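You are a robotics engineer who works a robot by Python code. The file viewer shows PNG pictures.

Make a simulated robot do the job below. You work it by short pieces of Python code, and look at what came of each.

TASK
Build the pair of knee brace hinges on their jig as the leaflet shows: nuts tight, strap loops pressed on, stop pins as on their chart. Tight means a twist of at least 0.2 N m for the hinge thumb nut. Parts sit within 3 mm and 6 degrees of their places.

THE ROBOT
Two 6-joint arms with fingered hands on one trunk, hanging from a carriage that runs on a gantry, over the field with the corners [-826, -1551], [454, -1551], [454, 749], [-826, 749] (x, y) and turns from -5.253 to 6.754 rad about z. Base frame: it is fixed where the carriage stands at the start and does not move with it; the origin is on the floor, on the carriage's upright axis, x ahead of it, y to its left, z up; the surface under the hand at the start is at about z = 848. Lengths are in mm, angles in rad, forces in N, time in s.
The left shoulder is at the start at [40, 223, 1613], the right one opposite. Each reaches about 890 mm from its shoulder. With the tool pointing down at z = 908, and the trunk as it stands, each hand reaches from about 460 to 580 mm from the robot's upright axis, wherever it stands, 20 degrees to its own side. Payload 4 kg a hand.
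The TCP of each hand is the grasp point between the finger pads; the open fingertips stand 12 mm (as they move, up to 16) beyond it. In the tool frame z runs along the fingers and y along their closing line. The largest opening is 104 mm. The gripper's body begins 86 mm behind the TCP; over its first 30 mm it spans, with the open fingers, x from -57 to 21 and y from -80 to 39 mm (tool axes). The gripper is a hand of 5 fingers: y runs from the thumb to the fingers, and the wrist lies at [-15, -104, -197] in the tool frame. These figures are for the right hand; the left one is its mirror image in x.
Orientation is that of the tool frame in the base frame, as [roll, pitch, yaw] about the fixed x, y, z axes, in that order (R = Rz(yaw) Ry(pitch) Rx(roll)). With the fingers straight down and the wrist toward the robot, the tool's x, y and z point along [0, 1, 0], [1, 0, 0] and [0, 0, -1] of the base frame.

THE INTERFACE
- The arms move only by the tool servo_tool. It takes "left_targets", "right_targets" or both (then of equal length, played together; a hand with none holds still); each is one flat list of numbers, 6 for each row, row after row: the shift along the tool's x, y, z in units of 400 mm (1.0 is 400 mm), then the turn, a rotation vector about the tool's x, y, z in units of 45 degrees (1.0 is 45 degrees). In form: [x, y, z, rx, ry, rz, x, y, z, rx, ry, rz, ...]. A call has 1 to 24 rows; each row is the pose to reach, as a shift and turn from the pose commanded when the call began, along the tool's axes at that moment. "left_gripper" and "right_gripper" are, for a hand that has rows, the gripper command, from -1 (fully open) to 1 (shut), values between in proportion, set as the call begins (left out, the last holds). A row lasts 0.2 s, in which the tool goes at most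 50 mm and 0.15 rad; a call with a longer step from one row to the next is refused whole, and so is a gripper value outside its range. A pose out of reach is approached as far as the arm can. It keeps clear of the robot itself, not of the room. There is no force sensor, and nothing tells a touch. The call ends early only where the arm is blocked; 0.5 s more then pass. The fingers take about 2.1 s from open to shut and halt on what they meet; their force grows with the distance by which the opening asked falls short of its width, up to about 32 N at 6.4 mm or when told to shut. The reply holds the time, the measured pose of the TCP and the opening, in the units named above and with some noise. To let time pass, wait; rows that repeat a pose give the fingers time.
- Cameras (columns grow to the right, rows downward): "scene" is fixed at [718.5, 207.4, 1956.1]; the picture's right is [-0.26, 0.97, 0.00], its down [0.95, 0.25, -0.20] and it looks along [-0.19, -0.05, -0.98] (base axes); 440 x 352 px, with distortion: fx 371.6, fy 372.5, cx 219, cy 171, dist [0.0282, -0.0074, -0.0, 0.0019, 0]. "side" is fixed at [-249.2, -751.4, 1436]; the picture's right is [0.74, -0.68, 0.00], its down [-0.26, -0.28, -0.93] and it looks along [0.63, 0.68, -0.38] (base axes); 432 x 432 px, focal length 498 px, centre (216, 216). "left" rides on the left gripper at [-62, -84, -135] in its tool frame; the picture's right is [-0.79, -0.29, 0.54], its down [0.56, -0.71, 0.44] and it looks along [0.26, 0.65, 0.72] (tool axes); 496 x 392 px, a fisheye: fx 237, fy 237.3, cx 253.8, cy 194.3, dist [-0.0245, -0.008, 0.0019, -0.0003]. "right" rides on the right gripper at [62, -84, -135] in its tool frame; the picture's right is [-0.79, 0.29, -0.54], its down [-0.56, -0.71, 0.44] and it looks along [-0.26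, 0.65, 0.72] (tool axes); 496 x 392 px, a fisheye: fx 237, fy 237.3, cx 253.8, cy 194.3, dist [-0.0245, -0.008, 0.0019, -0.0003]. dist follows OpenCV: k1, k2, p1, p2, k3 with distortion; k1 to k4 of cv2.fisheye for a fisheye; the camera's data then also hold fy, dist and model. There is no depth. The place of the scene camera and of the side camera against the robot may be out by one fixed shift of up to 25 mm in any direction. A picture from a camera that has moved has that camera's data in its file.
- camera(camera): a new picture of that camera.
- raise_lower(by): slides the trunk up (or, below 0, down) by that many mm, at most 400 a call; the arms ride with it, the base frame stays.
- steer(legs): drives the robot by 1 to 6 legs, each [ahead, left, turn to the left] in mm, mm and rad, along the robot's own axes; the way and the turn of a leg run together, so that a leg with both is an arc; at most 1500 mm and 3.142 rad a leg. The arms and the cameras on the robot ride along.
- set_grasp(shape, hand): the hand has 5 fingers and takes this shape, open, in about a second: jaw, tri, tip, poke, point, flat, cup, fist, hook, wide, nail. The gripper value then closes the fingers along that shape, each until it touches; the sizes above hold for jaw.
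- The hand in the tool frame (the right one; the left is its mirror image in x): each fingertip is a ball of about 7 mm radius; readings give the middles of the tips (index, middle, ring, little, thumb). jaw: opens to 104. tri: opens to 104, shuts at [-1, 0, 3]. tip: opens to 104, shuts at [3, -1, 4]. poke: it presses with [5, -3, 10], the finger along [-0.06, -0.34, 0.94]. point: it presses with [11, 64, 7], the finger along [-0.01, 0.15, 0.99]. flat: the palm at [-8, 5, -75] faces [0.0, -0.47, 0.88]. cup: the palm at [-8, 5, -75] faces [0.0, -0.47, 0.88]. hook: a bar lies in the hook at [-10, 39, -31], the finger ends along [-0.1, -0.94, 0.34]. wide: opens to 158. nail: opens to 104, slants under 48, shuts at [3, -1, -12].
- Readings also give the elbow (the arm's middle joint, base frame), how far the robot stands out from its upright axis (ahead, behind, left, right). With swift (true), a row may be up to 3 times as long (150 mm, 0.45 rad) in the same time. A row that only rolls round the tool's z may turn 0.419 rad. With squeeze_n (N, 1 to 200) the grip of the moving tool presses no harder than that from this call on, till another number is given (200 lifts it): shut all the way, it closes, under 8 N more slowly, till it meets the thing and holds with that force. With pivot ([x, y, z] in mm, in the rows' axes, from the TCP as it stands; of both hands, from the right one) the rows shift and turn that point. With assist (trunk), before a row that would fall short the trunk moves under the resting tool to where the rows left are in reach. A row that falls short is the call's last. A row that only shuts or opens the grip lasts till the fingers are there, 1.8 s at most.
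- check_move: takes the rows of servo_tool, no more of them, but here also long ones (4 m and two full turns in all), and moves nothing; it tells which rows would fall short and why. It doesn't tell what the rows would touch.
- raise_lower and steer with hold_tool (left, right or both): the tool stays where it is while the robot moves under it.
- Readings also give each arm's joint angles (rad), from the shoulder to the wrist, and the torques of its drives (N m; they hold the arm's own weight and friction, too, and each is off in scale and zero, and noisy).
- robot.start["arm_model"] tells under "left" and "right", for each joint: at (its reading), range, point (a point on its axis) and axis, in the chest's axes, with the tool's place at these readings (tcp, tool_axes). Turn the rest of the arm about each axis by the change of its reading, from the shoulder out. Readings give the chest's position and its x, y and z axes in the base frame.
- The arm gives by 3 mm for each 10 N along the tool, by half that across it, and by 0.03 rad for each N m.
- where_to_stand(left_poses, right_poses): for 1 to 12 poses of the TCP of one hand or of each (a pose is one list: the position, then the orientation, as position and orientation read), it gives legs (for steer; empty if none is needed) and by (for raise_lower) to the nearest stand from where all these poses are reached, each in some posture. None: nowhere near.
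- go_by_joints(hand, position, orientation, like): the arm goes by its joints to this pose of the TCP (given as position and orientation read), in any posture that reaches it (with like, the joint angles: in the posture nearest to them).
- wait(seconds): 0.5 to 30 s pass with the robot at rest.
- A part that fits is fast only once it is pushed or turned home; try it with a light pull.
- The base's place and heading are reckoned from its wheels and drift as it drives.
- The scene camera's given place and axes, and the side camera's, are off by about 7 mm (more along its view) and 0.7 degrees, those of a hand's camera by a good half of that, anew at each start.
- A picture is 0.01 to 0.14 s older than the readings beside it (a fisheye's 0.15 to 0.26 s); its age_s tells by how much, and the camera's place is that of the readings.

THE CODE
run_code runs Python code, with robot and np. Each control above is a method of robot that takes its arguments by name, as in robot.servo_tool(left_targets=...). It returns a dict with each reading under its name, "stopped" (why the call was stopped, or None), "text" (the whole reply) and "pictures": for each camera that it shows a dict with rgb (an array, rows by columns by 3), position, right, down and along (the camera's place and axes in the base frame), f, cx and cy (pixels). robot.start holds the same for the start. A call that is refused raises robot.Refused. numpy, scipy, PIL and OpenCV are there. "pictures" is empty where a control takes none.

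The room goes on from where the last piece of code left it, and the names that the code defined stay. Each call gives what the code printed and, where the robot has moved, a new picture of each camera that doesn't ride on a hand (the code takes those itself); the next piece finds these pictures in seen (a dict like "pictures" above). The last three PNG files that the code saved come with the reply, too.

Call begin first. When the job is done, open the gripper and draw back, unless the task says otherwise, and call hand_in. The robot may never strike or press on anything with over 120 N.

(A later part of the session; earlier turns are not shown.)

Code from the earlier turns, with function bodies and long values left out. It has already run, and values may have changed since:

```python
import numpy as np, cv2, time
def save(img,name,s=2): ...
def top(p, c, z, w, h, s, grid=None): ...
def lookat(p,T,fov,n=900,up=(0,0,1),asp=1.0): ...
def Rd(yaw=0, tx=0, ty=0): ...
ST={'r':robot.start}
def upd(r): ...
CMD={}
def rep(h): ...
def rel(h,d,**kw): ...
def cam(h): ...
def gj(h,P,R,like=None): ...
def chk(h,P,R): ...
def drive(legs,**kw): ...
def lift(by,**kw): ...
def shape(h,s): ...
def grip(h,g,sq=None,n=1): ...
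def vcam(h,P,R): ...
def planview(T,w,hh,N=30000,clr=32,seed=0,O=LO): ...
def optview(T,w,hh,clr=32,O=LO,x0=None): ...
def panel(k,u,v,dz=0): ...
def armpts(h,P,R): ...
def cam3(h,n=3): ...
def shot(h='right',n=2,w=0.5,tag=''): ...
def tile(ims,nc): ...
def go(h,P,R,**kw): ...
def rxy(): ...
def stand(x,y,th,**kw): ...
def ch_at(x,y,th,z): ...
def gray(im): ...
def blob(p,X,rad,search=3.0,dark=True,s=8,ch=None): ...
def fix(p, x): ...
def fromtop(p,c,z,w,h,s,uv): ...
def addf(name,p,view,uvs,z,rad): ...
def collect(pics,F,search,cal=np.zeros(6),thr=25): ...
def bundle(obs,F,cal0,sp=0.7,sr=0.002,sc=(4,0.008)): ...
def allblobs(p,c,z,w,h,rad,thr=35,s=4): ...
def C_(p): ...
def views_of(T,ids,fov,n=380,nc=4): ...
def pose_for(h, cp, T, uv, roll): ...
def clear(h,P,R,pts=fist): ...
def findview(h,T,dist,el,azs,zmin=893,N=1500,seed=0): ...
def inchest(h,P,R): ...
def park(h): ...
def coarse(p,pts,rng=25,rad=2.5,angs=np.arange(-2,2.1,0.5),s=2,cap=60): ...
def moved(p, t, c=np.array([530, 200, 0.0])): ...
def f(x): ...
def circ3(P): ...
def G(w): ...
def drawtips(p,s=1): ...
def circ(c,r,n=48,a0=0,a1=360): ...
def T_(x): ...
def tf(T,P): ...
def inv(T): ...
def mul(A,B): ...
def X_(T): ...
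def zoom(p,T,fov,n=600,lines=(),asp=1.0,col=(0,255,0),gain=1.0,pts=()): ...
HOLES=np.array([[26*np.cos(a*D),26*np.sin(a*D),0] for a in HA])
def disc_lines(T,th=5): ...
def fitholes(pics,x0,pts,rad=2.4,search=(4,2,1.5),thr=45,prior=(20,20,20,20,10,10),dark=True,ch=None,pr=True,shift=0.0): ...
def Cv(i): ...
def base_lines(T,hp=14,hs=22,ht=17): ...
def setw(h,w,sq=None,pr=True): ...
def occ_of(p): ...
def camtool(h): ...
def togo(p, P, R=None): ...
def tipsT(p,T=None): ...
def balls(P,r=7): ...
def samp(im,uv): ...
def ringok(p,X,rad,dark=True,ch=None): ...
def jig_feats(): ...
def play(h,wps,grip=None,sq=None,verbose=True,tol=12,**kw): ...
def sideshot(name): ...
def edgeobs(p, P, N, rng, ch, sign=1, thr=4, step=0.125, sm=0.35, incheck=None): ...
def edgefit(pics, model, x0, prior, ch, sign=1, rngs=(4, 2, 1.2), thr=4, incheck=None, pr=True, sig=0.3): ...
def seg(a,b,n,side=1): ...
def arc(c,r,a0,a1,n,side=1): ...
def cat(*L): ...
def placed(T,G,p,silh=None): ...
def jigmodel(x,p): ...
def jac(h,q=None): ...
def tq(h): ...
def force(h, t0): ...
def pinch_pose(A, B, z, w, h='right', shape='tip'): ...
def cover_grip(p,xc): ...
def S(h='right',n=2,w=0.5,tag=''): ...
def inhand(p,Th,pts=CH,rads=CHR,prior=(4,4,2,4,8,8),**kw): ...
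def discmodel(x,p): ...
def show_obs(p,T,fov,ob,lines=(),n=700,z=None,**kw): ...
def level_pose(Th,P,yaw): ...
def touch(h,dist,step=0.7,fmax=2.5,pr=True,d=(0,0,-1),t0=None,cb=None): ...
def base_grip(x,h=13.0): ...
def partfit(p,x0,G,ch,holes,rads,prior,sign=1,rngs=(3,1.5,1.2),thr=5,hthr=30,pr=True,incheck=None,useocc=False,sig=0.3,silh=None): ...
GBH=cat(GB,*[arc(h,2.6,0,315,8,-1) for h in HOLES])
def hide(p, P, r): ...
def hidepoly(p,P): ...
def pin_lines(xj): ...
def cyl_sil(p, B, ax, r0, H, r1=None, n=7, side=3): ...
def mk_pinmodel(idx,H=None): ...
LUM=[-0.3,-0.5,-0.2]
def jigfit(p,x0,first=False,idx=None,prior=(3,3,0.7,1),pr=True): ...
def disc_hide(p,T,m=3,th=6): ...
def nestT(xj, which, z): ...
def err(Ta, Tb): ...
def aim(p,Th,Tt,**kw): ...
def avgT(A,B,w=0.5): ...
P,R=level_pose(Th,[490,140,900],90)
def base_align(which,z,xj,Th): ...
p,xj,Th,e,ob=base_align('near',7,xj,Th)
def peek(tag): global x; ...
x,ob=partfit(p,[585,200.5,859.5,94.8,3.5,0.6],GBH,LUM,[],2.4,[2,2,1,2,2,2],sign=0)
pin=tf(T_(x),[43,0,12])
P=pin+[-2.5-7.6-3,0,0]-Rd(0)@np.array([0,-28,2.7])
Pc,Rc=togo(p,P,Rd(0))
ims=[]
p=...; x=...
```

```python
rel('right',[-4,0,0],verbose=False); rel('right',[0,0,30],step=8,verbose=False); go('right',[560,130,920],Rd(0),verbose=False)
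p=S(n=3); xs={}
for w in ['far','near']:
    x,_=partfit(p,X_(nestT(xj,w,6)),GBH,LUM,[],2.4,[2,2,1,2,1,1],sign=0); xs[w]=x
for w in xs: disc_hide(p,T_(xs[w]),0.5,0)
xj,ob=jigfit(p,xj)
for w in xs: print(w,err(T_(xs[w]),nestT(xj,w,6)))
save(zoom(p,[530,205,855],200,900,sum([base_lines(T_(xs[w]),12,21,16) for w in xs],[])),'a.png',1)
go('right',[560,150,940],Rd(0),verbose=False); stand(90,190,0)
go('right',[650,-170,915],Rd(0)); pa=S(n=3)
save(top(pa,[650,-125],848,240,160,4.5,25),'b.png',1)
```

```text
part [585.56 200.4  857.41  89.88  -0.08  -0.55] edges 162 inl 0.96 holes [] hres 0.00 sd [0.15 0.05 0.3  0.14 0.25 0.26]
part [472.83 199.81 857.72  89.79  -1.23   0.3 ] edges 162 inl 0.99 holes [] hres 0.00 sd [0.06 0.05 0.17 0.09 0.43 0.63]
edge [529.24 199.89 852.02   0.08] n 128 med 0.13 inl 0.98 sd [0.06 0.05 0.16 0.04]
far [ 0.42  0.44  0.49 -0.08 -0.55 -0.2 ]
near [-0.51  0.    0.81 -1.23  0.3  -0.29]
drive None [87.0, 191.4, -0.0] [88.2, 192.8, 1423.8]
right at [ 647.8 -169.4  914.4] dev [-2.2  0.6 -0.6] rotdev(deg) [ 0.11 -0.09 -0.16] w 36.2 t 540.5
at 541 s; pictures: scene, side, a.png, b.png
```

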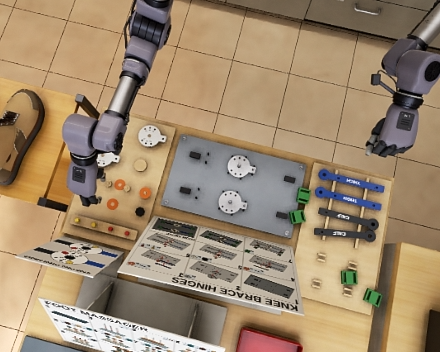

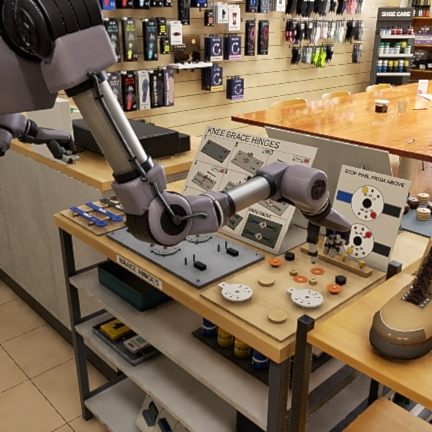

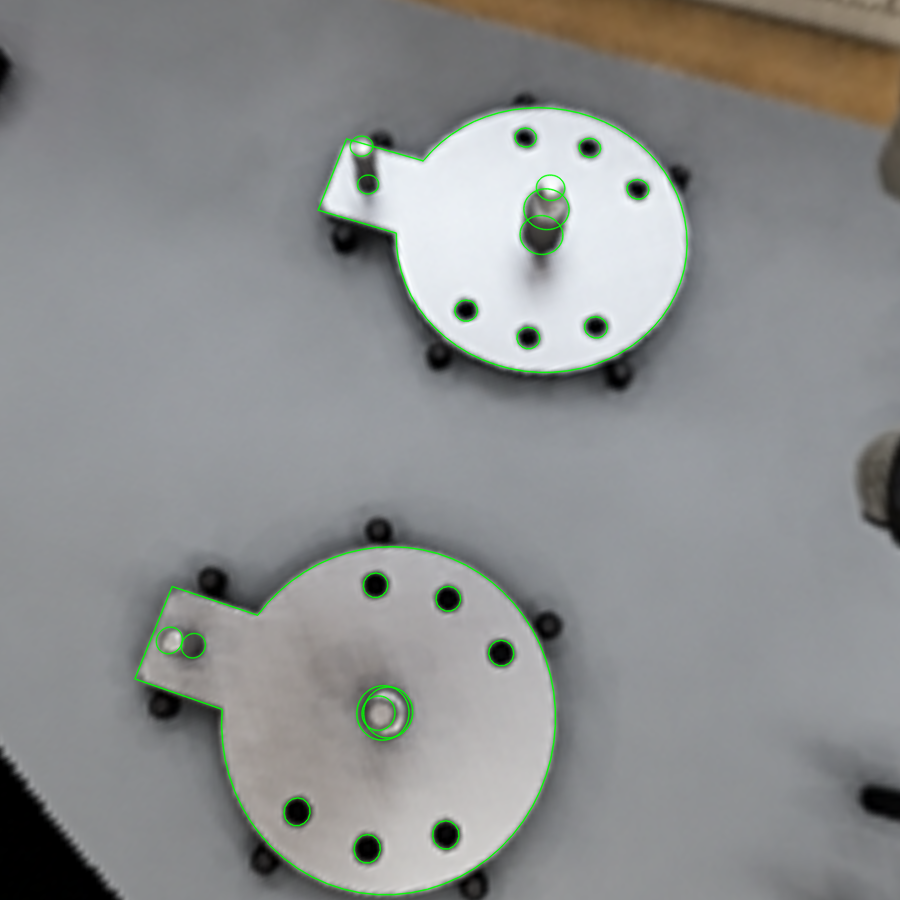

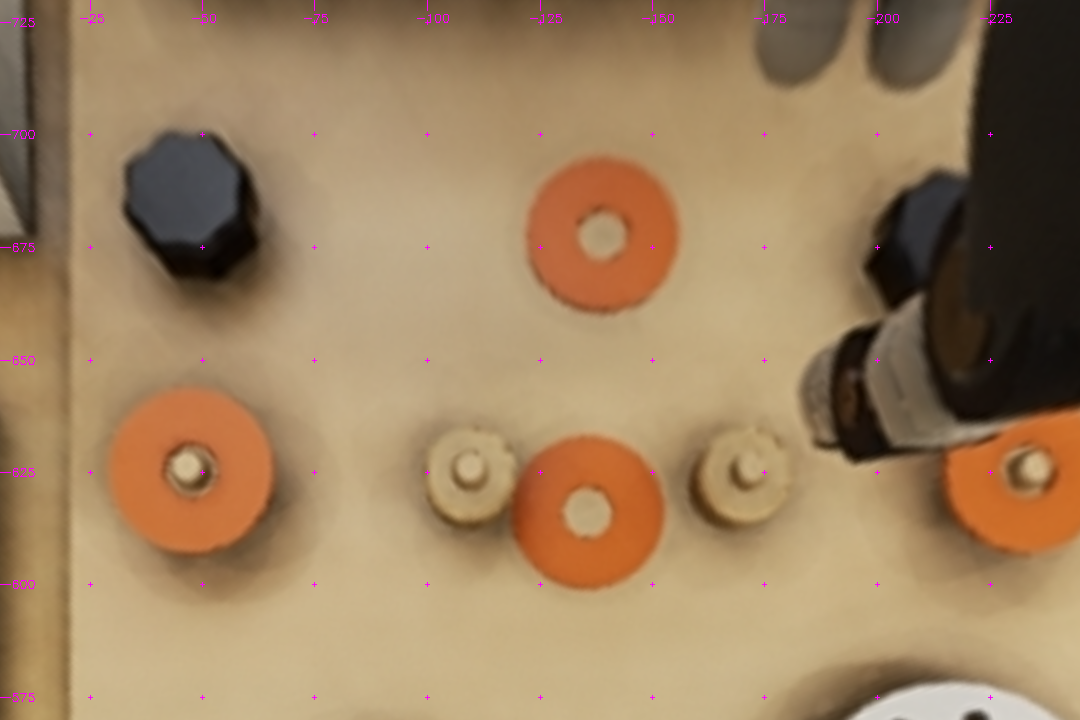

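```python
src=r'''
ORG=[1,-1.1,0]
def ring_sil(p,T,ro,ri,t,n=44,ni=18):
    # outline of a flat ring whose top face is at T: far rim on top, near rim at the bottom; the hole the other way round
    ax=T[1][:,2]; v=T[0]-p['position']; v=v-ax*(v@ax); v/=np.linalg.norm(v); w=np.cross(ax,v); L=[]
    for r,m,sg in [(ro,n,1),(ri,ni,-1)]:
        if not r: continue
        a=(np.arange(m)+0.5)*2*np.pi/m; N=np.outer(np.cos(a),v)+np.outer(np.sin(a),w); Tn=np.outer(-np.sin(a),v)+np.outer(np.cos(a),w)
        low=(np.cos(a)*sg<0); L.append((T[0]+r*N-np.outer(low*t,ax),N*sg,Tn))
    return cat(*L)
def isorange(a,b): return (a[:,0]>1.35*a[:,1])&(a[:,0]>40)&(b[:,0]<1.45*b[:,1]+5)
WS=dict(ro=17,ri=5.5,t=2)
def washermodel(x,p):
    G=ring_sil(p,T_([x[0],x[1],x[2],0,x[3],x[4]]),WS['ro'],WS['ri'],WS['t']); return G[0],G[1],G[2],np.ones(len(G[0]),bool)
def washer_lines(x): 
    T=T_([x[0],x[1],x[2],0,x[3],x[4]]); return [tf(T,circ([0,0,0],WS['ro'])),tf(T,circ([0,0,0],WS['ri']))]
def findwasher(p,c,z,r=25):
    im=top(p,c,z,2*r+34,2*r+34,2).astype(np.float32); m=((im[...,0]>1.4*im[...,1])&(im[...,0]>40)).astype(np.float32)
    k=np.zeros((69,69),np.float32); cv2.circle(k,(34,34),34,1,-1); cv2.circle(k,(34,34),11,0,-1)
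    s=cv2.matchTemplate(m,k-0.3,cv2.TM_CCORR); i,j=np.unravel_index(s.argmax(),s.shape); n=(m.shape[0]-1)/2
    return np.array([c[0]-(i+34-n)/2,c[1]-(j+34-n)/2,z])
'''
open('/workdir/lib23.py','w').write(src); exec(src)
def wm(x,p):
    G=ring_sil(p,T_([x[0],x[1],x[2],0,0,0]),x[3],x[4],x[5]); return G[0],G[1],G[2],np.ones(len(G[0]),bool)
PT=[Cv(i) for i in range(9)]
for c,z in [([625,-45],856),([677,-135],848),([616,-132],848),([625,-226],856)]:
    c=findwasher(PT[4],c,z,12); x,ob=edgefit(PT,wm,[*c,17,5.5,2],[5,5,5,1,1,1.5],ORG,1,rngs=(4,2,1.2),thr=5,incheck=isorange,sig=0.5)
    xx=[edgefit([q],wm,x,[2,2,0.01,1,1,1.5],ORG,1,rngs=(1.5,1.2),thr=5,incheck=isorange,pr=False) for q in PT]
    print(np.array([a[0][3:] for a in xx if a[1][0][2].sum()>45]).T)
save(lookat(seen['side'],[640,-135,852],260,1100,asp=0.55),'a.png',1)
```

```text
edge [621.62 -51.63 860.68  17.05   5.37   1.24] n 362 med 0.25 inl 0.79 sd [0.09 0.07 0.26 0.07 0.09 0.37]
[[16.84 16.89 17.09 17.03 16.98 17.09 17.05]
 [ 5.81  5.72  5.47  5.34  5.45  5.38  5.42]
 [ 2.13  2.09  1.26  1.31  1.57  1.62  1.26]]
edge [ 677.53 -138.94  848.1    16.86    5.22    0.61] n 307 med 0.20 inl 0.89 sd [0.17 0.08 0.34 0.11 0.12 0.44]
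[[17.08 16.81 16.84 16.99 16.81]
 [ 5.01  5.25  5.35  5.05  5.33]
 [ 0.19  0.78  0.93 -0.21  0.57]]
edge [ 616.   -135.45  848.74   16.84    5.34    1.52] n 366 med 0.22 inl 0.85 sd [0.1  0.07 0.32 0.07 0.09 0.4 ]
[[16.84 16.84 16.75 16.86 16.83 16.81]
 [ 5.06  4.95  5.29  5.39  5.45  5.12]
 [ 0.2   1.27  1.3   2.02  1.44  1.28]]
edge [ 621.57 -225.44  860.65   17.05    5.43    1.19] n 213 med 0.22 inl 0.88 sd [0.12 0.17 0.35 0.13 0.15 0.5 ]
[[16.93 17.01 16.98 16.95]
 [ 5.08  5.47  5.5   5.54]
 [ 2.19  1.26  1.45  1.13]]
at 541 s; pictures: a.png
```

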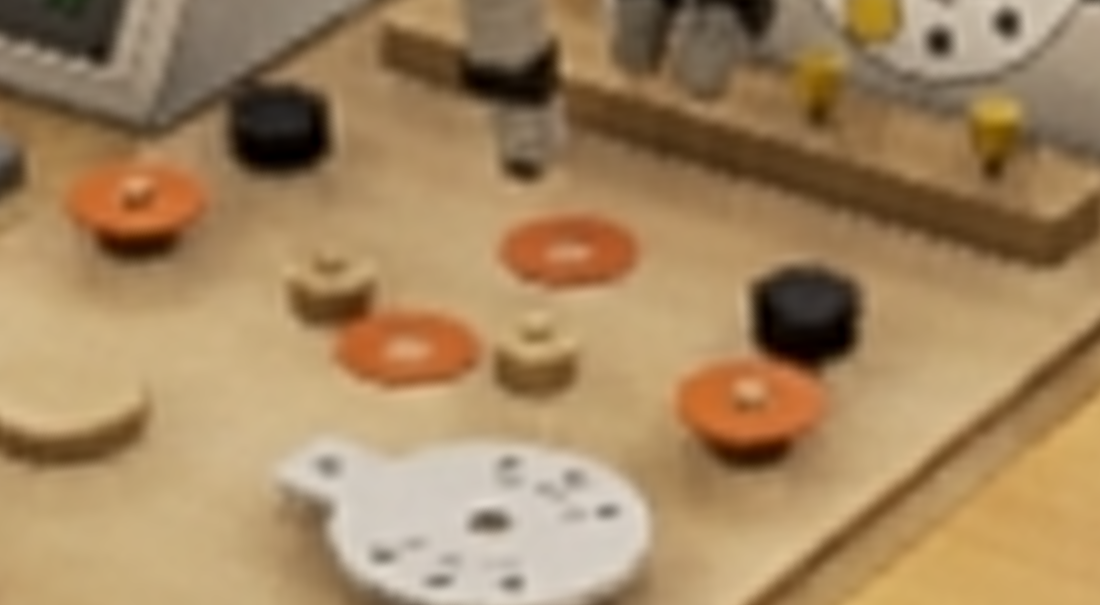

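```python
WS.update(ro=16.95,ri=5.35,t=1.5)
src=r'''
def washerfit(p,x0,prior=(3,3,0.4,0.2,0.2),rngs=(3,1.5,1.2),pr=True):
    x,ob=edgefit([p],washermodel,x0,prior,ORG,1,rngs=rngs,thr=3,incheck=isorange,pr=pr); return x,ob[0]
def nail_hover(c,yaw,zt=848.4,h='right'):
    R=Rd(yaw); off=R@np.array([4.2,-0.7,0])
    go(h,np.r_[c[:2],zt+35]-off,R,verbose=False); p=S(h); c=findwasher(p,c,zt,12); x,ob=washerfit(p,[*c,0,0])
    Pc,Rc=togo(p,np.r_[x[:2],zt+10]-off,R); go(h,Pc,Rc,step=10,verbose=False); p=S(h,3); x,ob=washerfit(p,[x[0],x[1],zt,0,0])
    Pc2,Rc=togo(p,np.r_[x[:2],zt+10]-off,R); print(Pc,Pc2)
    return p,x,ob,(Pc+2*Pc2)/3,Rc
'''
open('/workdir/lib24.py','w').write(src); exec(src)
shape('right','nail'); setw('right',44); robot.wait(seconds=0.5)
p,xw,ob,Pg,Rg=nail_hover([616,-135.5],0)
save(show_obs(p,xw[:3],130,ob,washer_lines(xw)+balls(tipsT(p)[[0,4]]-[0,0,p['T'][0][2]-843]),900),'a.png',1)
```

```text
right nail 95.2 [[11.1, 57.0, 2.9], [-8.9, -4.0, -42.1], [-25.7, -7.4, -54.9], [-41.9, -9.7, -62.8], [-0.7, -59.6, 1.7]]
right w 42.4 idx [  7.5  28.4 -12.1] mid [ -9.7  -4.1 -47.2] thumb [  0.7 -29.9 -12.3]
edge [ 617.7  -136.28  847.96    0.04    0.02] n 55 med 0.15 inl 0.91 sd [0.29 0.2  0.59 0.21 0.2 ]
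edge [ 617.3  -136.78  847.37    0.04    0.  ] n 53 med 0.16 inl 0.87 sd [0.3  0.18 0.53 0.21 0.2 ]
[ 619.62 -143.65  859.13] [ 618.91 -142.77  859.92]
at 548 s; pictures: scene, side, a.png
```

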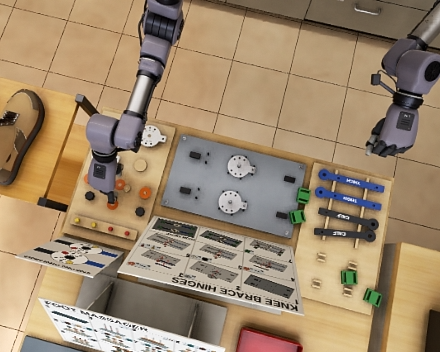

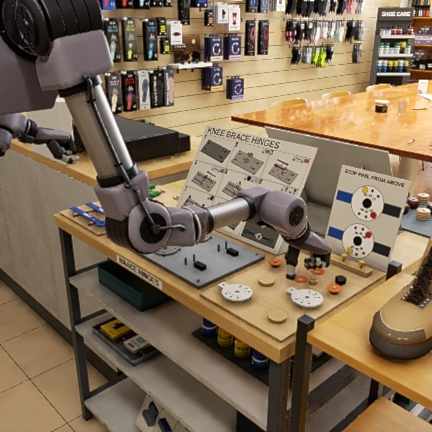

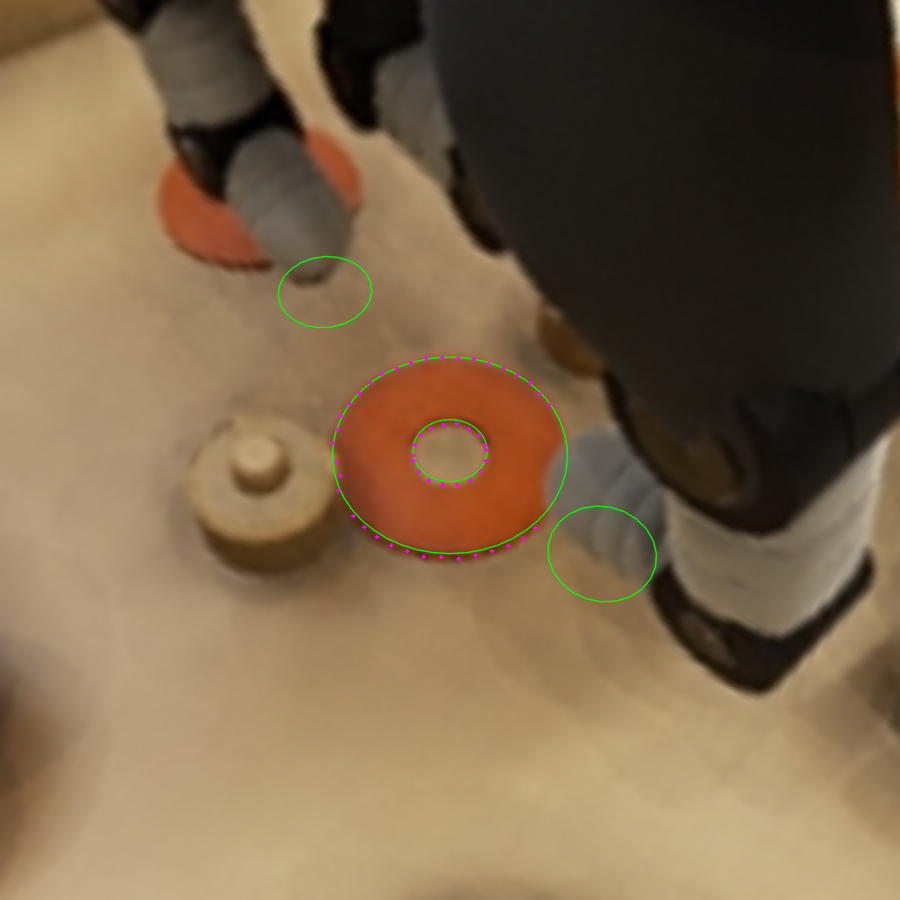

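```python
go('right',[Pg[0],Pg[1],848],Rg,step=5); touch('right',8,0.7,2.5)
p=S(); print(p['T'][0],p['tips'][[0,4]]); a=zoom(p,xw[:3],100,600,washer_lines(xw),gain=1.2)
save(a,'a.png',1); save(lookat(seen['side'],[620,-135,860],200,800,asp=0.6),'b.png',1)
```

```text
right at [ 617.9 -141.2  846.9] dev [-1.25  1.86 -1.1 ] rotdev(deg) [ 0.11 -0.09 -0.16] w 42.5 t 548.5
touch 847.3:-2.0 846.6:-0.4 845.9:1.6 845.2:0.6 844.5:0.1 843.8:1.4 843.1:2.6 F [-0.47 -0.34  2.55] read [ 619.9 -142.3  842.9] HIT
[ 619.65 -141.55  842.75] [[  7.5  28.4 -12.1]
 [  1.4 -28.7 -12.9]]
at 552 s; pictures: scene, side, a.png, b.png
```

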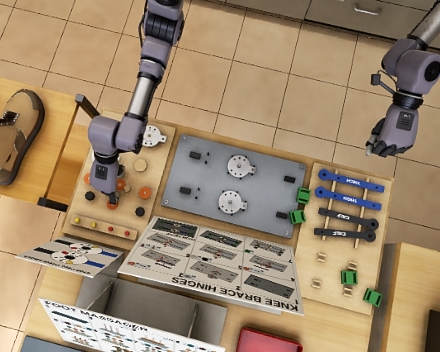

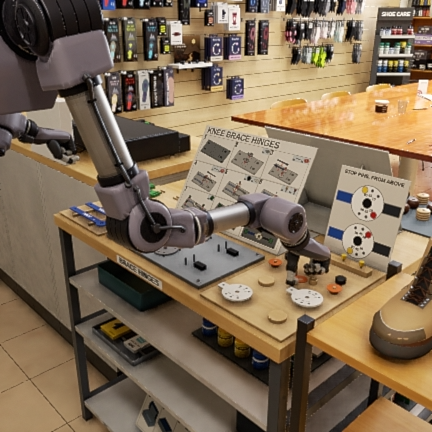

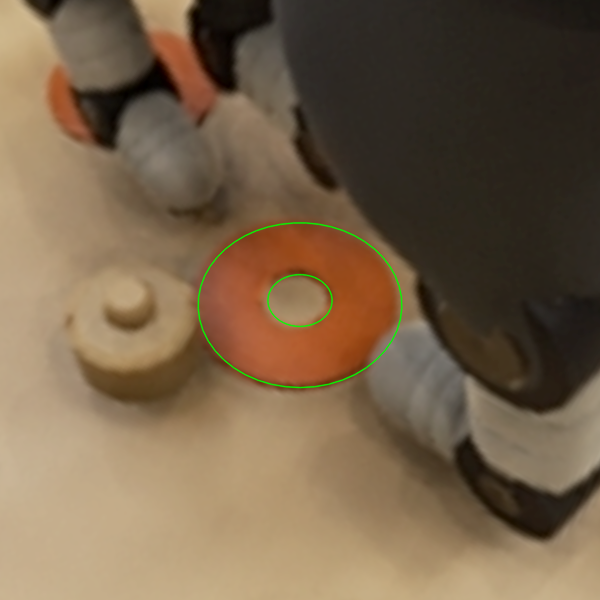

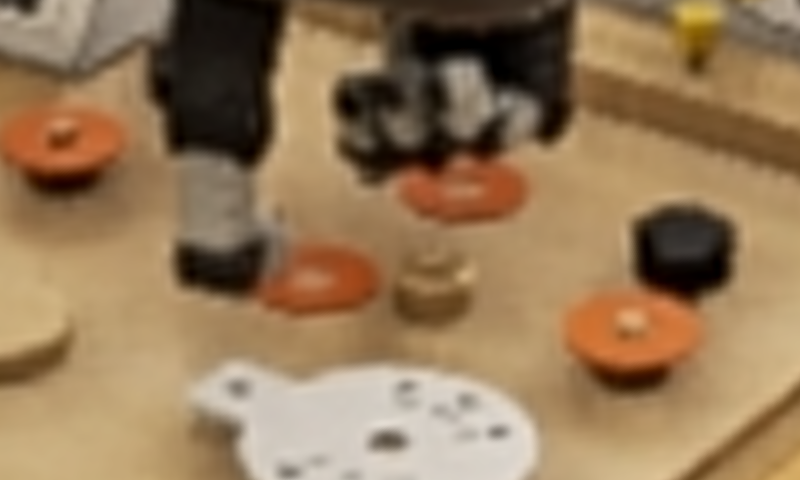

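```python
rel('right',[0,0,-1.0],verbose=False); print(ST['r']['right_fingertips'])
setw('right',0,sq=5); p=S(); x1,ob=washerfit(p,xw,prior=(3,3,1,3,3)); a=show_obs(p,xw[:3],90,ob,washer_lines(x1),600,gain=1.2); Tw=mul(inv(p['T']),T_([*x1[:3],0,*x1[3:]]))
rel('right',[0,0,16],step=8); p=S(); print(p['tips'][[0,4]]); x0=X_(mul(p['T'],Tw)); x2,ob=washerfit(p,[*x0[:3],*x0[4:]],prior=(3,3,2,8,8))
print(tf(inv(p['T']),x2[:3]),Tw[0])
save(tile([a,show_obs(p,x2[:3],90,ob,washer_lines(x2),600,gain=1.2)],2),'a.png',1)
```

```text
[[7.5, 28.4, -12.1], [-9.7, -4.1, -47.2], [-25.7, -7.4, -54.9], [-42.1, -10.1, -60.8], [1.1, -30.1, -13.6]]
right w 28.2 idx [  8.3  19.4 -12.5] mid [-10.1  -4.4 -49.4] thumb [  0.1 -22.7 -13.7]
edge [ 619.97 -136.76  846.95   -1.36   -0.38] n 43 med 0.32 inl 0.72 sd [0.6  0.35 0.98 0.99 0.91]
right at [ 620.  -142.1  858.2] dev [0.85 0.96 0.1 ] rotdev(deg) [ 0.11  0.03 -0.16] w 27.1 t 555.3
[[  8.3  19.4 -12.5]
 [ -0.5 -22.2 -12.7]]
edge [ 617.55 -135.97  864.71    0.46   -0.38] n 41 med 0.14 inl 0.98 sd [0.59 0.35 0.97 0.93 0.99]
[ 5.26 -1.72 -6.53] [ 4.45  0.35 -4.39]
at 556 s; pictures: scene, side, a.png
```

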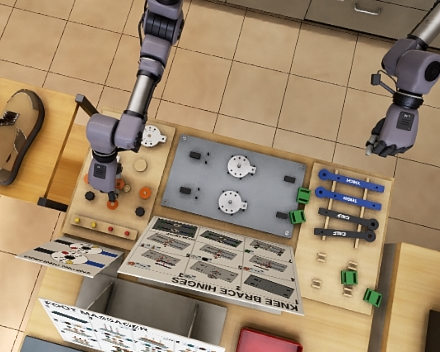

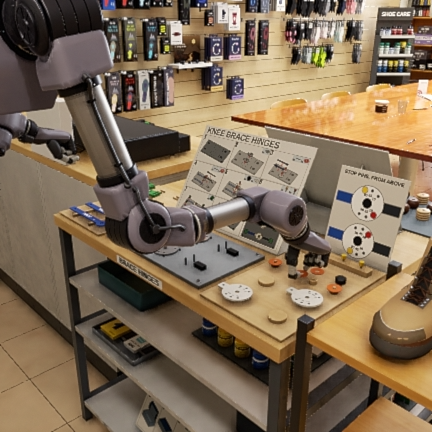

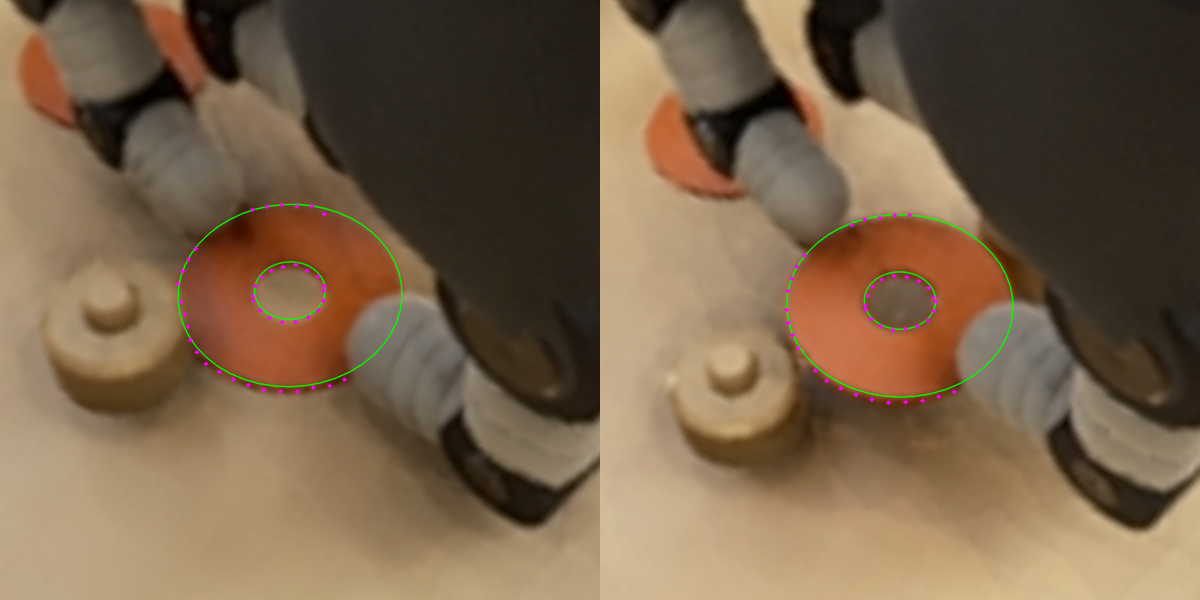

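```python
src=r'''
JS=(20,480,0)
def basefit(p,x0,prior=(3,3,0.5,1,.1,.1),rngs=(2.5,1.5,1.0),pr=True):
    return partfit(p,x0,GBH,LUM,[],2.4,prior,sign=0,rngs=rngs,pr=pr)
def washer_inhand(p,c,zs=0.4,tilt=(0,0),pr=True):
    X=tf(p['T'],c); x,ob=washerfit(p,[*X,*tilt],prior=(2,2,zs,3,3),pr=pr); return tf(inv(p['T']),x[:3]),x,ob
def find_base(p,x0,z=857.0):
    x0=np.array(x0,float); Xn,b=coarse(p,tf(T_(x0),HOLES),rng=12,cap=100,angs=[0]); x0[0]+=b[1]; x0[1]+=b[2]; x0[2]=z
    return basefit(p,x0)
'''
open('/workdir/lib25.py','w').write(src); exec(src)
cw,x,ob=washer_inhand(p,[5.1,-1.3,-6.0]); print(cw)
go('right',[618,-142,905],Rd(0),step=10,verbose=False); go('right',[560,-120,915],Rd(0),step=20,verbose=False)
stand(*JS); go('right',[570,165,900],Rd(0),step=20)
p=S(); hide(p,tf(p['T'],cw),20); xB={'far':np.array([585.3,200.4,857,90,0,0.]),'near':np.array([473.2,200.2,857,90,0,0.])}
xB['far'],ob=find_base(p,xB['far'])
def washer_align(which,hgt,cw,zs=0.4):
    p=S(n=3); cw2,x,obw=washer_inhand(p,cw,zs); cw=(cw+cw2)/2
    hidepoly(p,circ(x[:3],19)); x0=xB[which].copy(); x0[2]=857; xb,ob=basefit(p,x0); xB[which]=xb
    e=tf(p['T'],cw)-xb[:3]; print('washer over base',e,'in hand',cw2)
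    return p,cw,e,ob,x
c=xB['far'][:3]+[0,0,28]-Rd(0)@cw; Pc,Rc=togo(p,c,Rd(0)); go('right',[Pc[0],Pc[1],900],Rc,step=15,verbose=False); go('right',Pc,Rc,step=8)
p,cw,e,ob,x=washer_align('far',28,cw)
save(show_obs(p,xB['far'][:3]+[0,0,10],120,ob,base_lines(T_(xB['far']),12,21,16)+washer_lines(x),900,gain=1.2),'a.png',1)
```

```text
edge [ 617.78 -136.13  864.29    0.68   -0.91] n 42 med 0.14 inl 0.95 sd [0.25 0.15 0.4  0.89 0.78]
[ 5.1  -1.5  -6.11]
drive None [20.1, 475.1, -0.002] [21.3, 476.0, 1423.6]
right at [569.8 164.1 900.3] dev [-0.2 -0.9  0.3] rotdev(deg) [ 0.11 -0.09 -0.16] w 27.1 t 562.8
part [585.4  199.93 857.35  89.88   0.01  -0.06] edges 145 inl 0.94 holes [] hres 0.00 sd [0.1  0.05 0.19 0.1  0.09 0.09]
right at [586.8 194.9 879.5] dev [-0.16 -0.64  0.32] rotdev(deg) [ 0.11  0.03 -0.16] w 27.7 t 565.5
edge [586.56 200.96 885.04   0.38   1.44] n 42 med 0.18 inl 0.86 sd [0.29 0.17 0.45 0.89 0.73]
part [586.1  200.35 857.45  89.94   0.    -0.08] edges 93 inl 0.89 holes [] hres 0.00 sd [0.1  0.07 0.23 0.11 0.1  0.1 ]
washer over base [ 0.06  0.55 27.66] in hand [ 5.21 -0.7  -5.97]
at 566 s; pictures: scene, side, a.png
```

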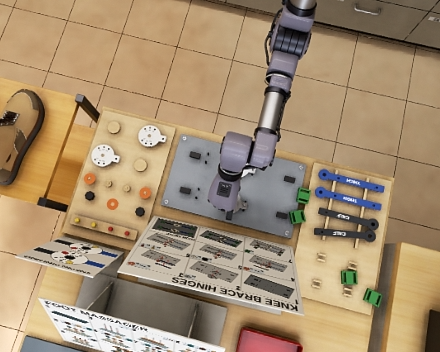

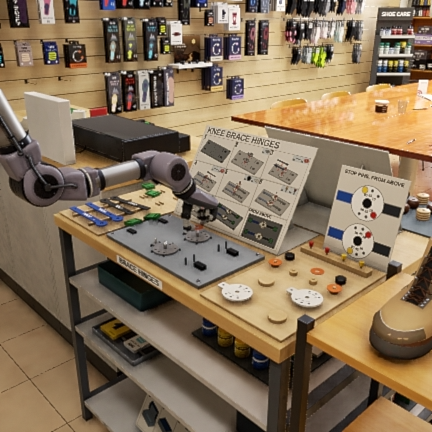

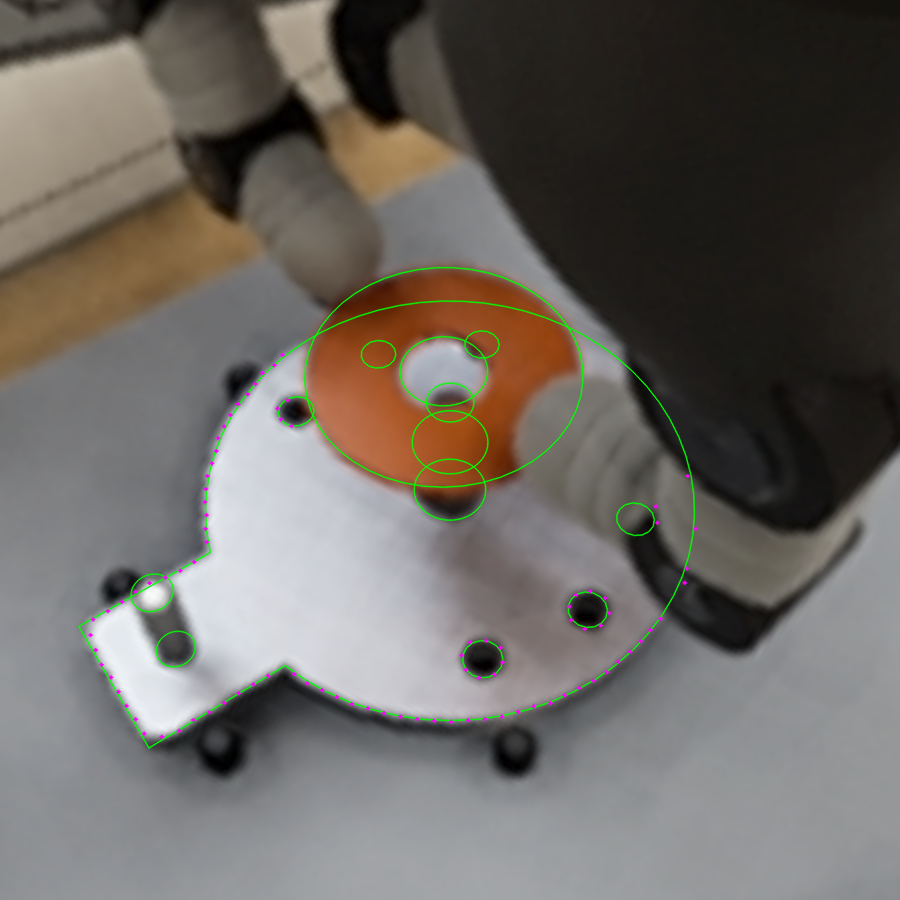

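```python
cw=tf(inv(p['T']),x[:3]); e=x[:3]-xB['far'][:3]
rel('right',[-e[0],-e[1],19-e[2]],step=4,verbose=False)
p,cw,e,ob,x=washer_align('far',19,cw); ims=[zoom(p,x[:3],70,480,washer_lines(x),gain=1.2)]
rel('right',[-e[0],-e[1],0],verbose=False)
for hgt in [14,10,5]:
    rel('right',[0,0,hgt-e[2]],step=1.5,verbose=False)
    p,cw,e,ob,x=washer_align('far',hgt,cw,1.0); ims.append(zoom(p,x[:3],70,480,washer_lines(x),gain=1.2))
    if abs(x[3])+abs(x[4])>7 or e[2]>hgt+2: break
save(tile(ims,2),'a.png',1)
```

```text
edge [585.23 199.85 875.87   0.28   1.7 ] n 42 med 0.19 inl 0.86 sd [0.3  0.17 0.46 0.91 0.72]
part [585.91 200.08 856.4   90.1   -0.    -0.08] edges 93 inl 0.90 holes [] hres 0.00 sd [0.11 0.06 0.21 0.11 0.1  0.09]
washer over base [-0.71 -0.2  19.55] in hand [ 5.14 -0.65 -5.81]
edge [586.1  200.31 871.18   3.06   0.79] n 40 med 0.20 inl 0.93 sd [0.52 0.27 0.79 1.02 0.88]
part [585.71 201.46 856.87  90.02   0.01  -0.1 ] edges 95 inl 0.89 holes [] hres 0.00 sd [0.1  0.06 0.2  0.11 0.1  0.09]
washer over base [ 0.4  -1.07 14.47] in hand [ 5.02 -0.67 -5.57]
edge [585.52 200.88 868.1    4.13   0.87] n 31 med 0.22 inl 0.87 sd [0.62 0.31 0.93 0.96 1.13]
part [585.89 200.48 857.53  90.03   0.03  -0.15] edges 88 inl 0.91 holes [] hres 0.00 sd [0.1  0.06 0.19 0.11 0.09 0.09]
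washer over base [-0.03 -0.04 10.32] in hand [ 5.98 -1.35 -6.23]
edge [586.14 200.36 863.31   4.02   1.39] n 27 med 0.09 inl 0.85 sd [0.8  0.38 1.2  0.85 0.98]
part [587.02 200.08 857.26  90.12   0.03  -0.2 ] edges 85 inl 0.89 holes [] hres 0.00 sd [0.13 0.06 0.22 0.11 0.09 0.09]
washer over base [-0.56  0.02  5.69] in hand [ 6.05 -1.65 -6.68]
at 573 s; pictures: scene, side, a.png
```

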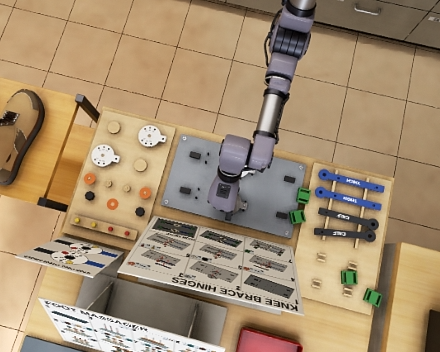

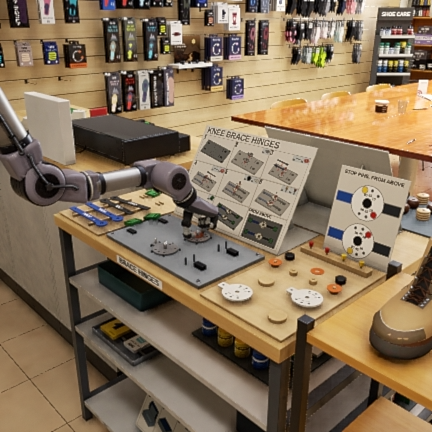

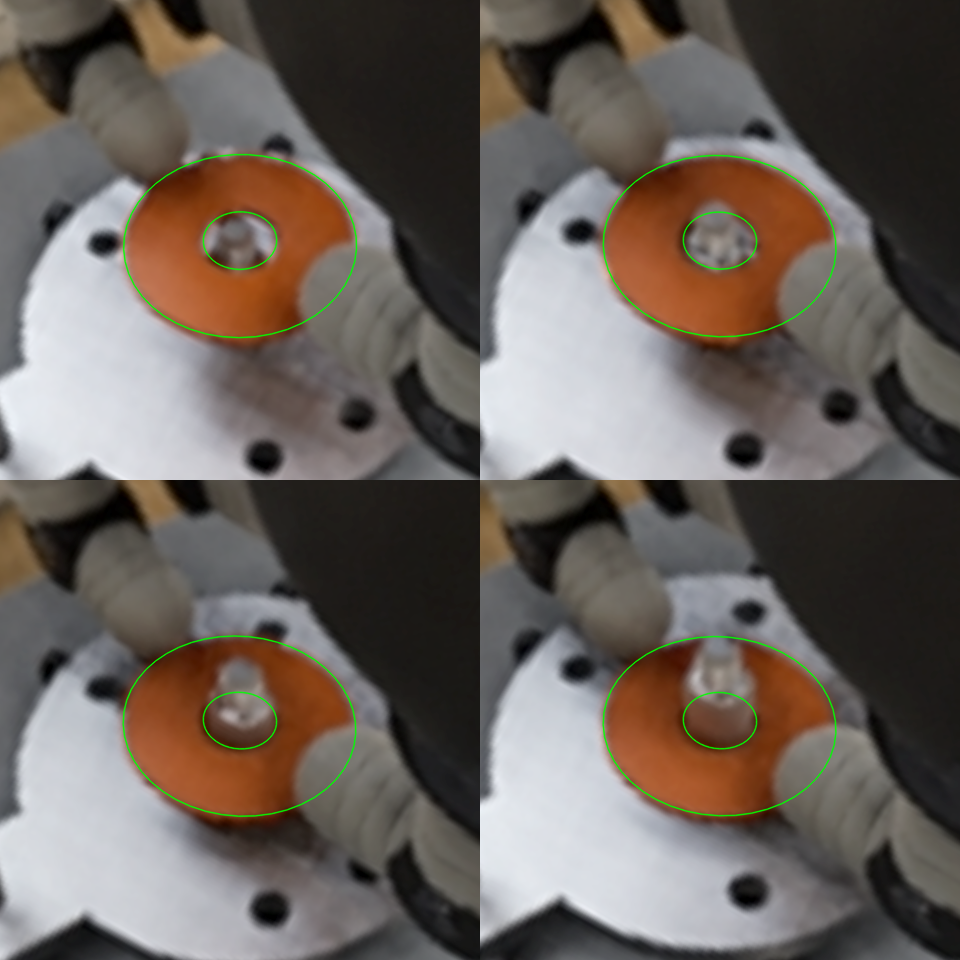

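```python
src=r'''
def release(h,ws,sq=2):
    play(h,[CMD[h]],grip=1,sq=sq,verbose=False)
    for w in ws: setw(h,w,pr=False)
'''
open('/workdir/lib26.py','w').write(src); exec(src)
rel('right',[0,0,-3.2],step=1.2); release('right',[34,44]); rel('right',[0,0,30],step=8,verbose=False)
go('right',[580,165,900],Rd(0),verbose=False); p=S(n=3); hidepoly(p,circ(xB['far'][:3]+[0,0,2],19)); xb,ob=basefit(p,xB['far']); p['occ']=occ_of(p)
x,ob=washerfit(p,[xb[0],xb[1],xb[2]+1.6,0,0],prior=(2,2,2,5,5)); print(x[:3]-xb[:3]); a=zoom(p,x[:3],90,600,washer_lines(x))
go('right',[560,150,925],Rd(0),verbose=False); stand(90,190,0)
p,xw,ob,Pg,Rg=nail_hover([678,-139],0)
save(tile([a,show_obs(p,xw[:3],130,ob,washer_lines(xw)+balls(tipsT(p)[[0,4]]-[0,0,p['T'][0][2]-843]),600)],2),'a.png',1)
```

```text
right at [588.1 193.9 852.8] dev [ 0.89 -1.23  0.74] rotdev(deg) [ 0.11  0.03 -0.16] w 27.2 t 573.6
part [586.53 200.87 857.28  89.99   0.06  -0.22] edges 162 inl 0.98 holes [] hres 0.00 sd [0.07 0.04 0.16 0.09 0.09 0.09]
edge [588.13 200.41 856.52   0.14   0.67] n 49 med 0.11 inl 0.90 sd [0.39 0.14 0.88 1.09 1.06]
[ 1.6  -0.46 -0.75]
drive None [89.3, 190.0, -0.003] [90.0, 191.1, 1424.1]
edge [ 678.59 -139.89  847.3     0.05    0.01] n 60 med 0.17 inl 0.88 sd [0.28 0.18 0.59 0.21 0.2 ]
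edge [ 679.57 -140.81  847.15   -0.      0.05] n 52 med 0.21 inl 0.85 sd [0.38 0.21 0.67 0.2  0.22]
[ 681.13 -144.05  858.99] [ 681.69 -146.09  858.88]
at 587 s; pictures: scene, side, a.png
```

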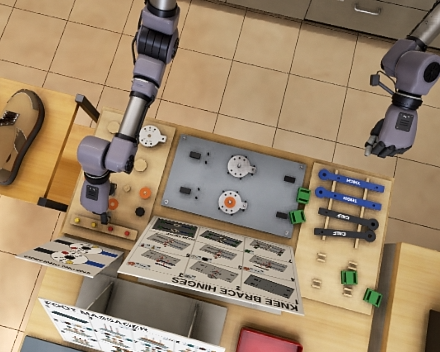

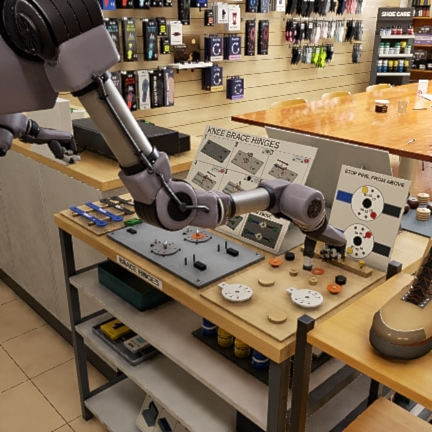

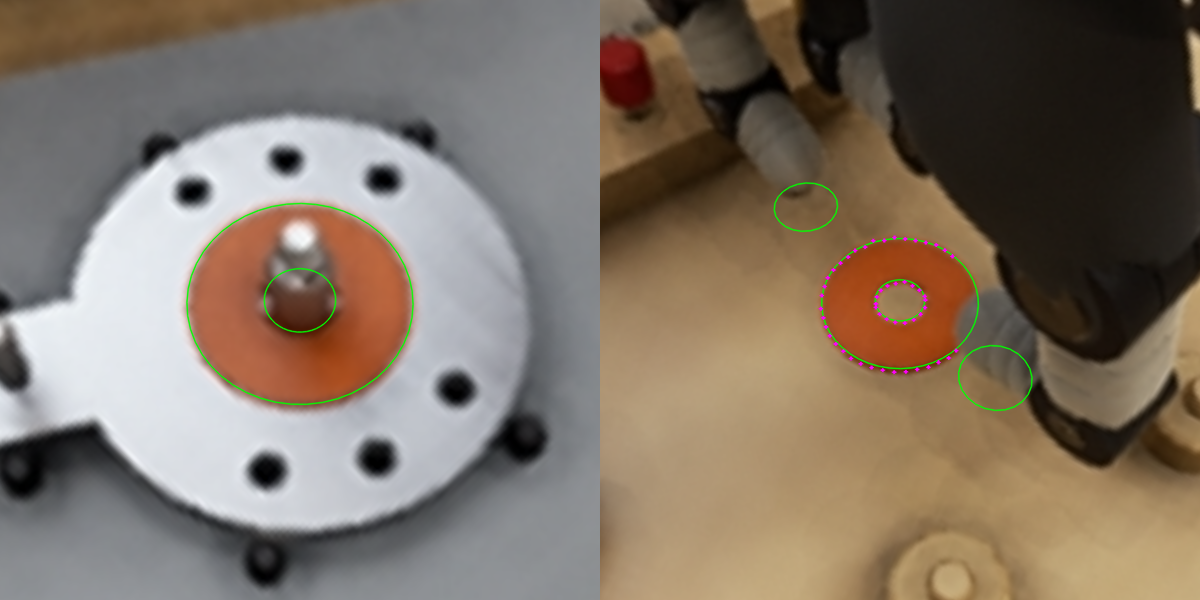

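```python
s14=open('/workdir/lib14.py').read()
s14=s14.replace("s=least_squares(f,x,loss='cauchy',x_scale=np.minimum(prior,1)); x=s.x","""def g(y):
            r=f(y); k=len(y); r[:-k]=np.sign(r[:-k])*np.sqrt(np.log1p(r[:-k]**2)); return r
        s=least_squares(g,x,x_scale=np.minimum(prior,1)); x=s.x""").replace("r=s.fun[:n]*sig","r=f(x)[:n]*sig")
open('/workdir/lib14.py','w').write(s14); exec(s14)
WS.update(ro=16.85)
xw,ob=washerfit(p,[xw[0],xw[1],848.4,0,0],prior=(3,3,0.2,.2,.2)); Pc,Rc=togo(p,np.r_[xw[:2],858]-Rd(0)@np.array([4.6,-1.0,0]),Rd(0)); print(Pc,Pg)
Pg=(Pg+2*Pc)/3
go('right',[Pg[0],Pg[1],847],Rg,step=5); touch('right',4.5,0.7,2.5)
go('right',[Pg[0],Pg[1],842.1],Rg); print(ST['r']['right_fingertips'])
setw('right',0,sq=5); rel('right',[0,0,16],step=8); p=S(n=3); print(p['tips'][[0,4]])
cw,x,ob=washer_inhand(p,[4.8,-1.3,-6.0]); print(cw)
save(show_obs(p,x[:3],90,ob,washer_lines(x),600,gain=1.2),'a.png',1)
```

```text
edge [ 678.91 -140.39  848.33    0.02    0.07] n 52 med 0.17 inl 0.90 sd [0.12 0.08 0.19 0.19 0.19]
[ 681.33 -146.07  858.48] [ 681.5  -145.41  858.91]
right at [ 680.  -144.4  847.3] dev [-1.39  1.45  0.3 ] rotdev(deg) [0.17 0.03 0.3 ] w 42.2 t 587.7
touch 846.3:-1.1 845.6:-0.6 844.9:0.3 844.2:-0.3 843.5:0.7 842.8:0.6 F [-0.29  0.47  0.6 ] read [ 680.6 -145.6  842.8] 
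right at [ 681.1 -143.9  843.1] dev [-0.29  1.95  1.  ] rotdev(deg) [0.17 0.03 0.3 ] w 42.2 t 590.8
[[8.0, 27.8, -12.3], [-9.9, -3.8, -46.8], [-25.7, -6.3, -55.5], [-41.6, -10.0, -62.2], [1.1, -30.1, -13.3]]
right w 15.9 idx [  7.1  11.3 -13.1] mid [-10.   -4.  -55.2] thumb [  0.7 -17.4 -13.7]
right at [ 679.9 -145.7  859.1] dev [-1.49  0.15  1.  ] rotdev(deg) [0.06 0.03 0.3 ] w 0.3 t 593.9
[[  6.3   2.2 -12.5]
 [  0.   -6.7 -12.5]]
edge [ 676.49 -141.02  865.18    0.04   -0.3 ] n 2 med 0.04 inl 1.00 sd [0.4  0.25 0.4  2.99 2.99]
[ 3.66 -3.5  -5.96]
at 594 s; pictures: scene, side, a.png
```

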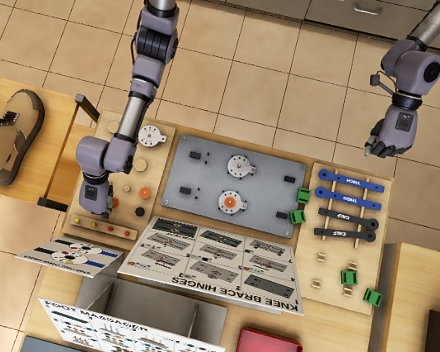

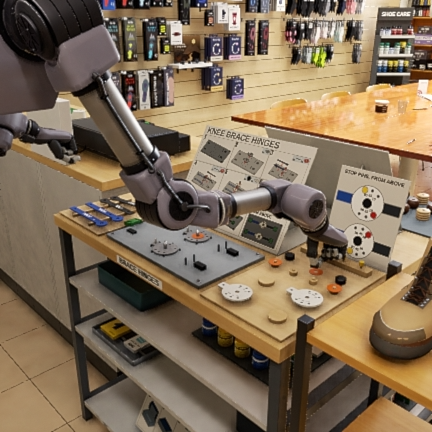

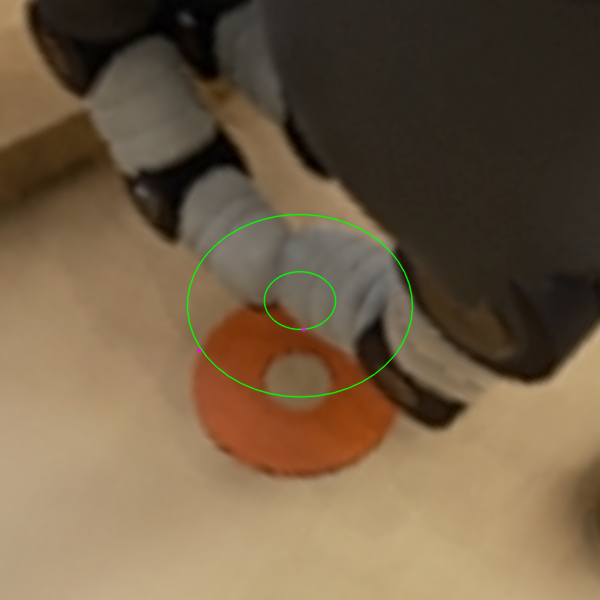

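```python
rel('right',[0,0,10],verbose=False); setw('right',44,sq=200)
src=r'''
def nail_hover(c,yaw,zt=848.4,h='right'):
    R=Rd(yaw); off=R@np.array([4.6,-1.0,0])
    go(h,np.r_[c[:2],zt+30]-off,R,verbose=False); p=S(h); c=findwasher(p,c,zt,12); x,ob=washerfit(p,[*c,0,0],prior=(3,3,.2,.2,.2))
    Pc,Rc=togo(p,np.r_[x[:2],zt+8]-off,R); go(h,Pc,Rc,step=10,verbose=False); p=S(h,3); x,ob=washerfit(p,[x[0],x[1],zt,0,0],prior=(3,3,.2,.2,.2))
    Pc2,Rc=togo(p,np.r_[x[:2],zt+8]-off,R); print(Pc,Pc2)
    return p,x,ob,(Pc+2*Pc2)/3,Rc
'''
open('/workdir/lib24.py','w').write(src); exec(src)
p,xw,ob,Pg,Rg=nail_hover([678,-139],0)
go('right',[Pg[0],Pg[1],846],Rg,step=5); tl=[]
touch('right',6.3,0.7,4,cb=lambda: tl.append(np.array(ST['r']['right_fingertips'])[[0,4]].ravel())); print(np.array(tl))
p=S(); save(zoom(p,xw[:3],120,800,washer_lines(xw),gain=1.3),'a.png',1)
```

```text
right w 42.0 idx [  9.1  28.7 -12.2] mid [-10.1  -4.1 -46.6] thumb [  0.  -29.9 -13.2]
edge [ 674.31 -138.53  848.39    0.03    0.02] n 58 med 0.14 inl 0.90 sd [0.1  0.08 0.19 0.19 0.19]
edge [ 674.12 -139.74  848.4     0.01    0.02] n 54 med 0.12 inl 0.85 sd [0.12 0.08 0.18 0.19 0.19]
[ 677.1  -144.66  855.9 ] [ 676.21 -145.02  854.48]
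right at [ 677.6 -144.2  847.5] dev [1.09 0.7  1.5 ] rotdev(deg) [0.17 0.03 0.3 ] w 42.0 t 600.0
touch 845.3:0.5 844.6:0.7 843.9:1.7 843.2:1.6 842.5:0.8 841.8:1.8 841.1:0.4 840.4:3.3 839.7:6.1 F [-0.98 -0.25  6.09] read [ 677.8 -144.2  843.1] HIT
[[  9.1  28.7 -12.2   0.  -29.9 -13.2]
 [  9.1  28.7 -12.2   0.  -29.9 -13.2]
 [  9.1  28.7 -12.2   0.  -29.9 -13.2]
 [  9.1  28.7 -12.2   0.  -29.9 -13.2]
 [  9.1  28.7 -12.2   0.  -29.9 -13.2]
 [  7.5  27.8 -11.8   0.  -29.9 -13.2]
 [  7.5  27.8 -11.8   0.  -29.9 -13.2]
 [  7.5  27.8 -11.8   0.  -29.9 -13.2]
 [  8.4  26.6 -12.7   0.  -29.9 -13.2]]
at 605 s; pictures: scene, side, a.png
```

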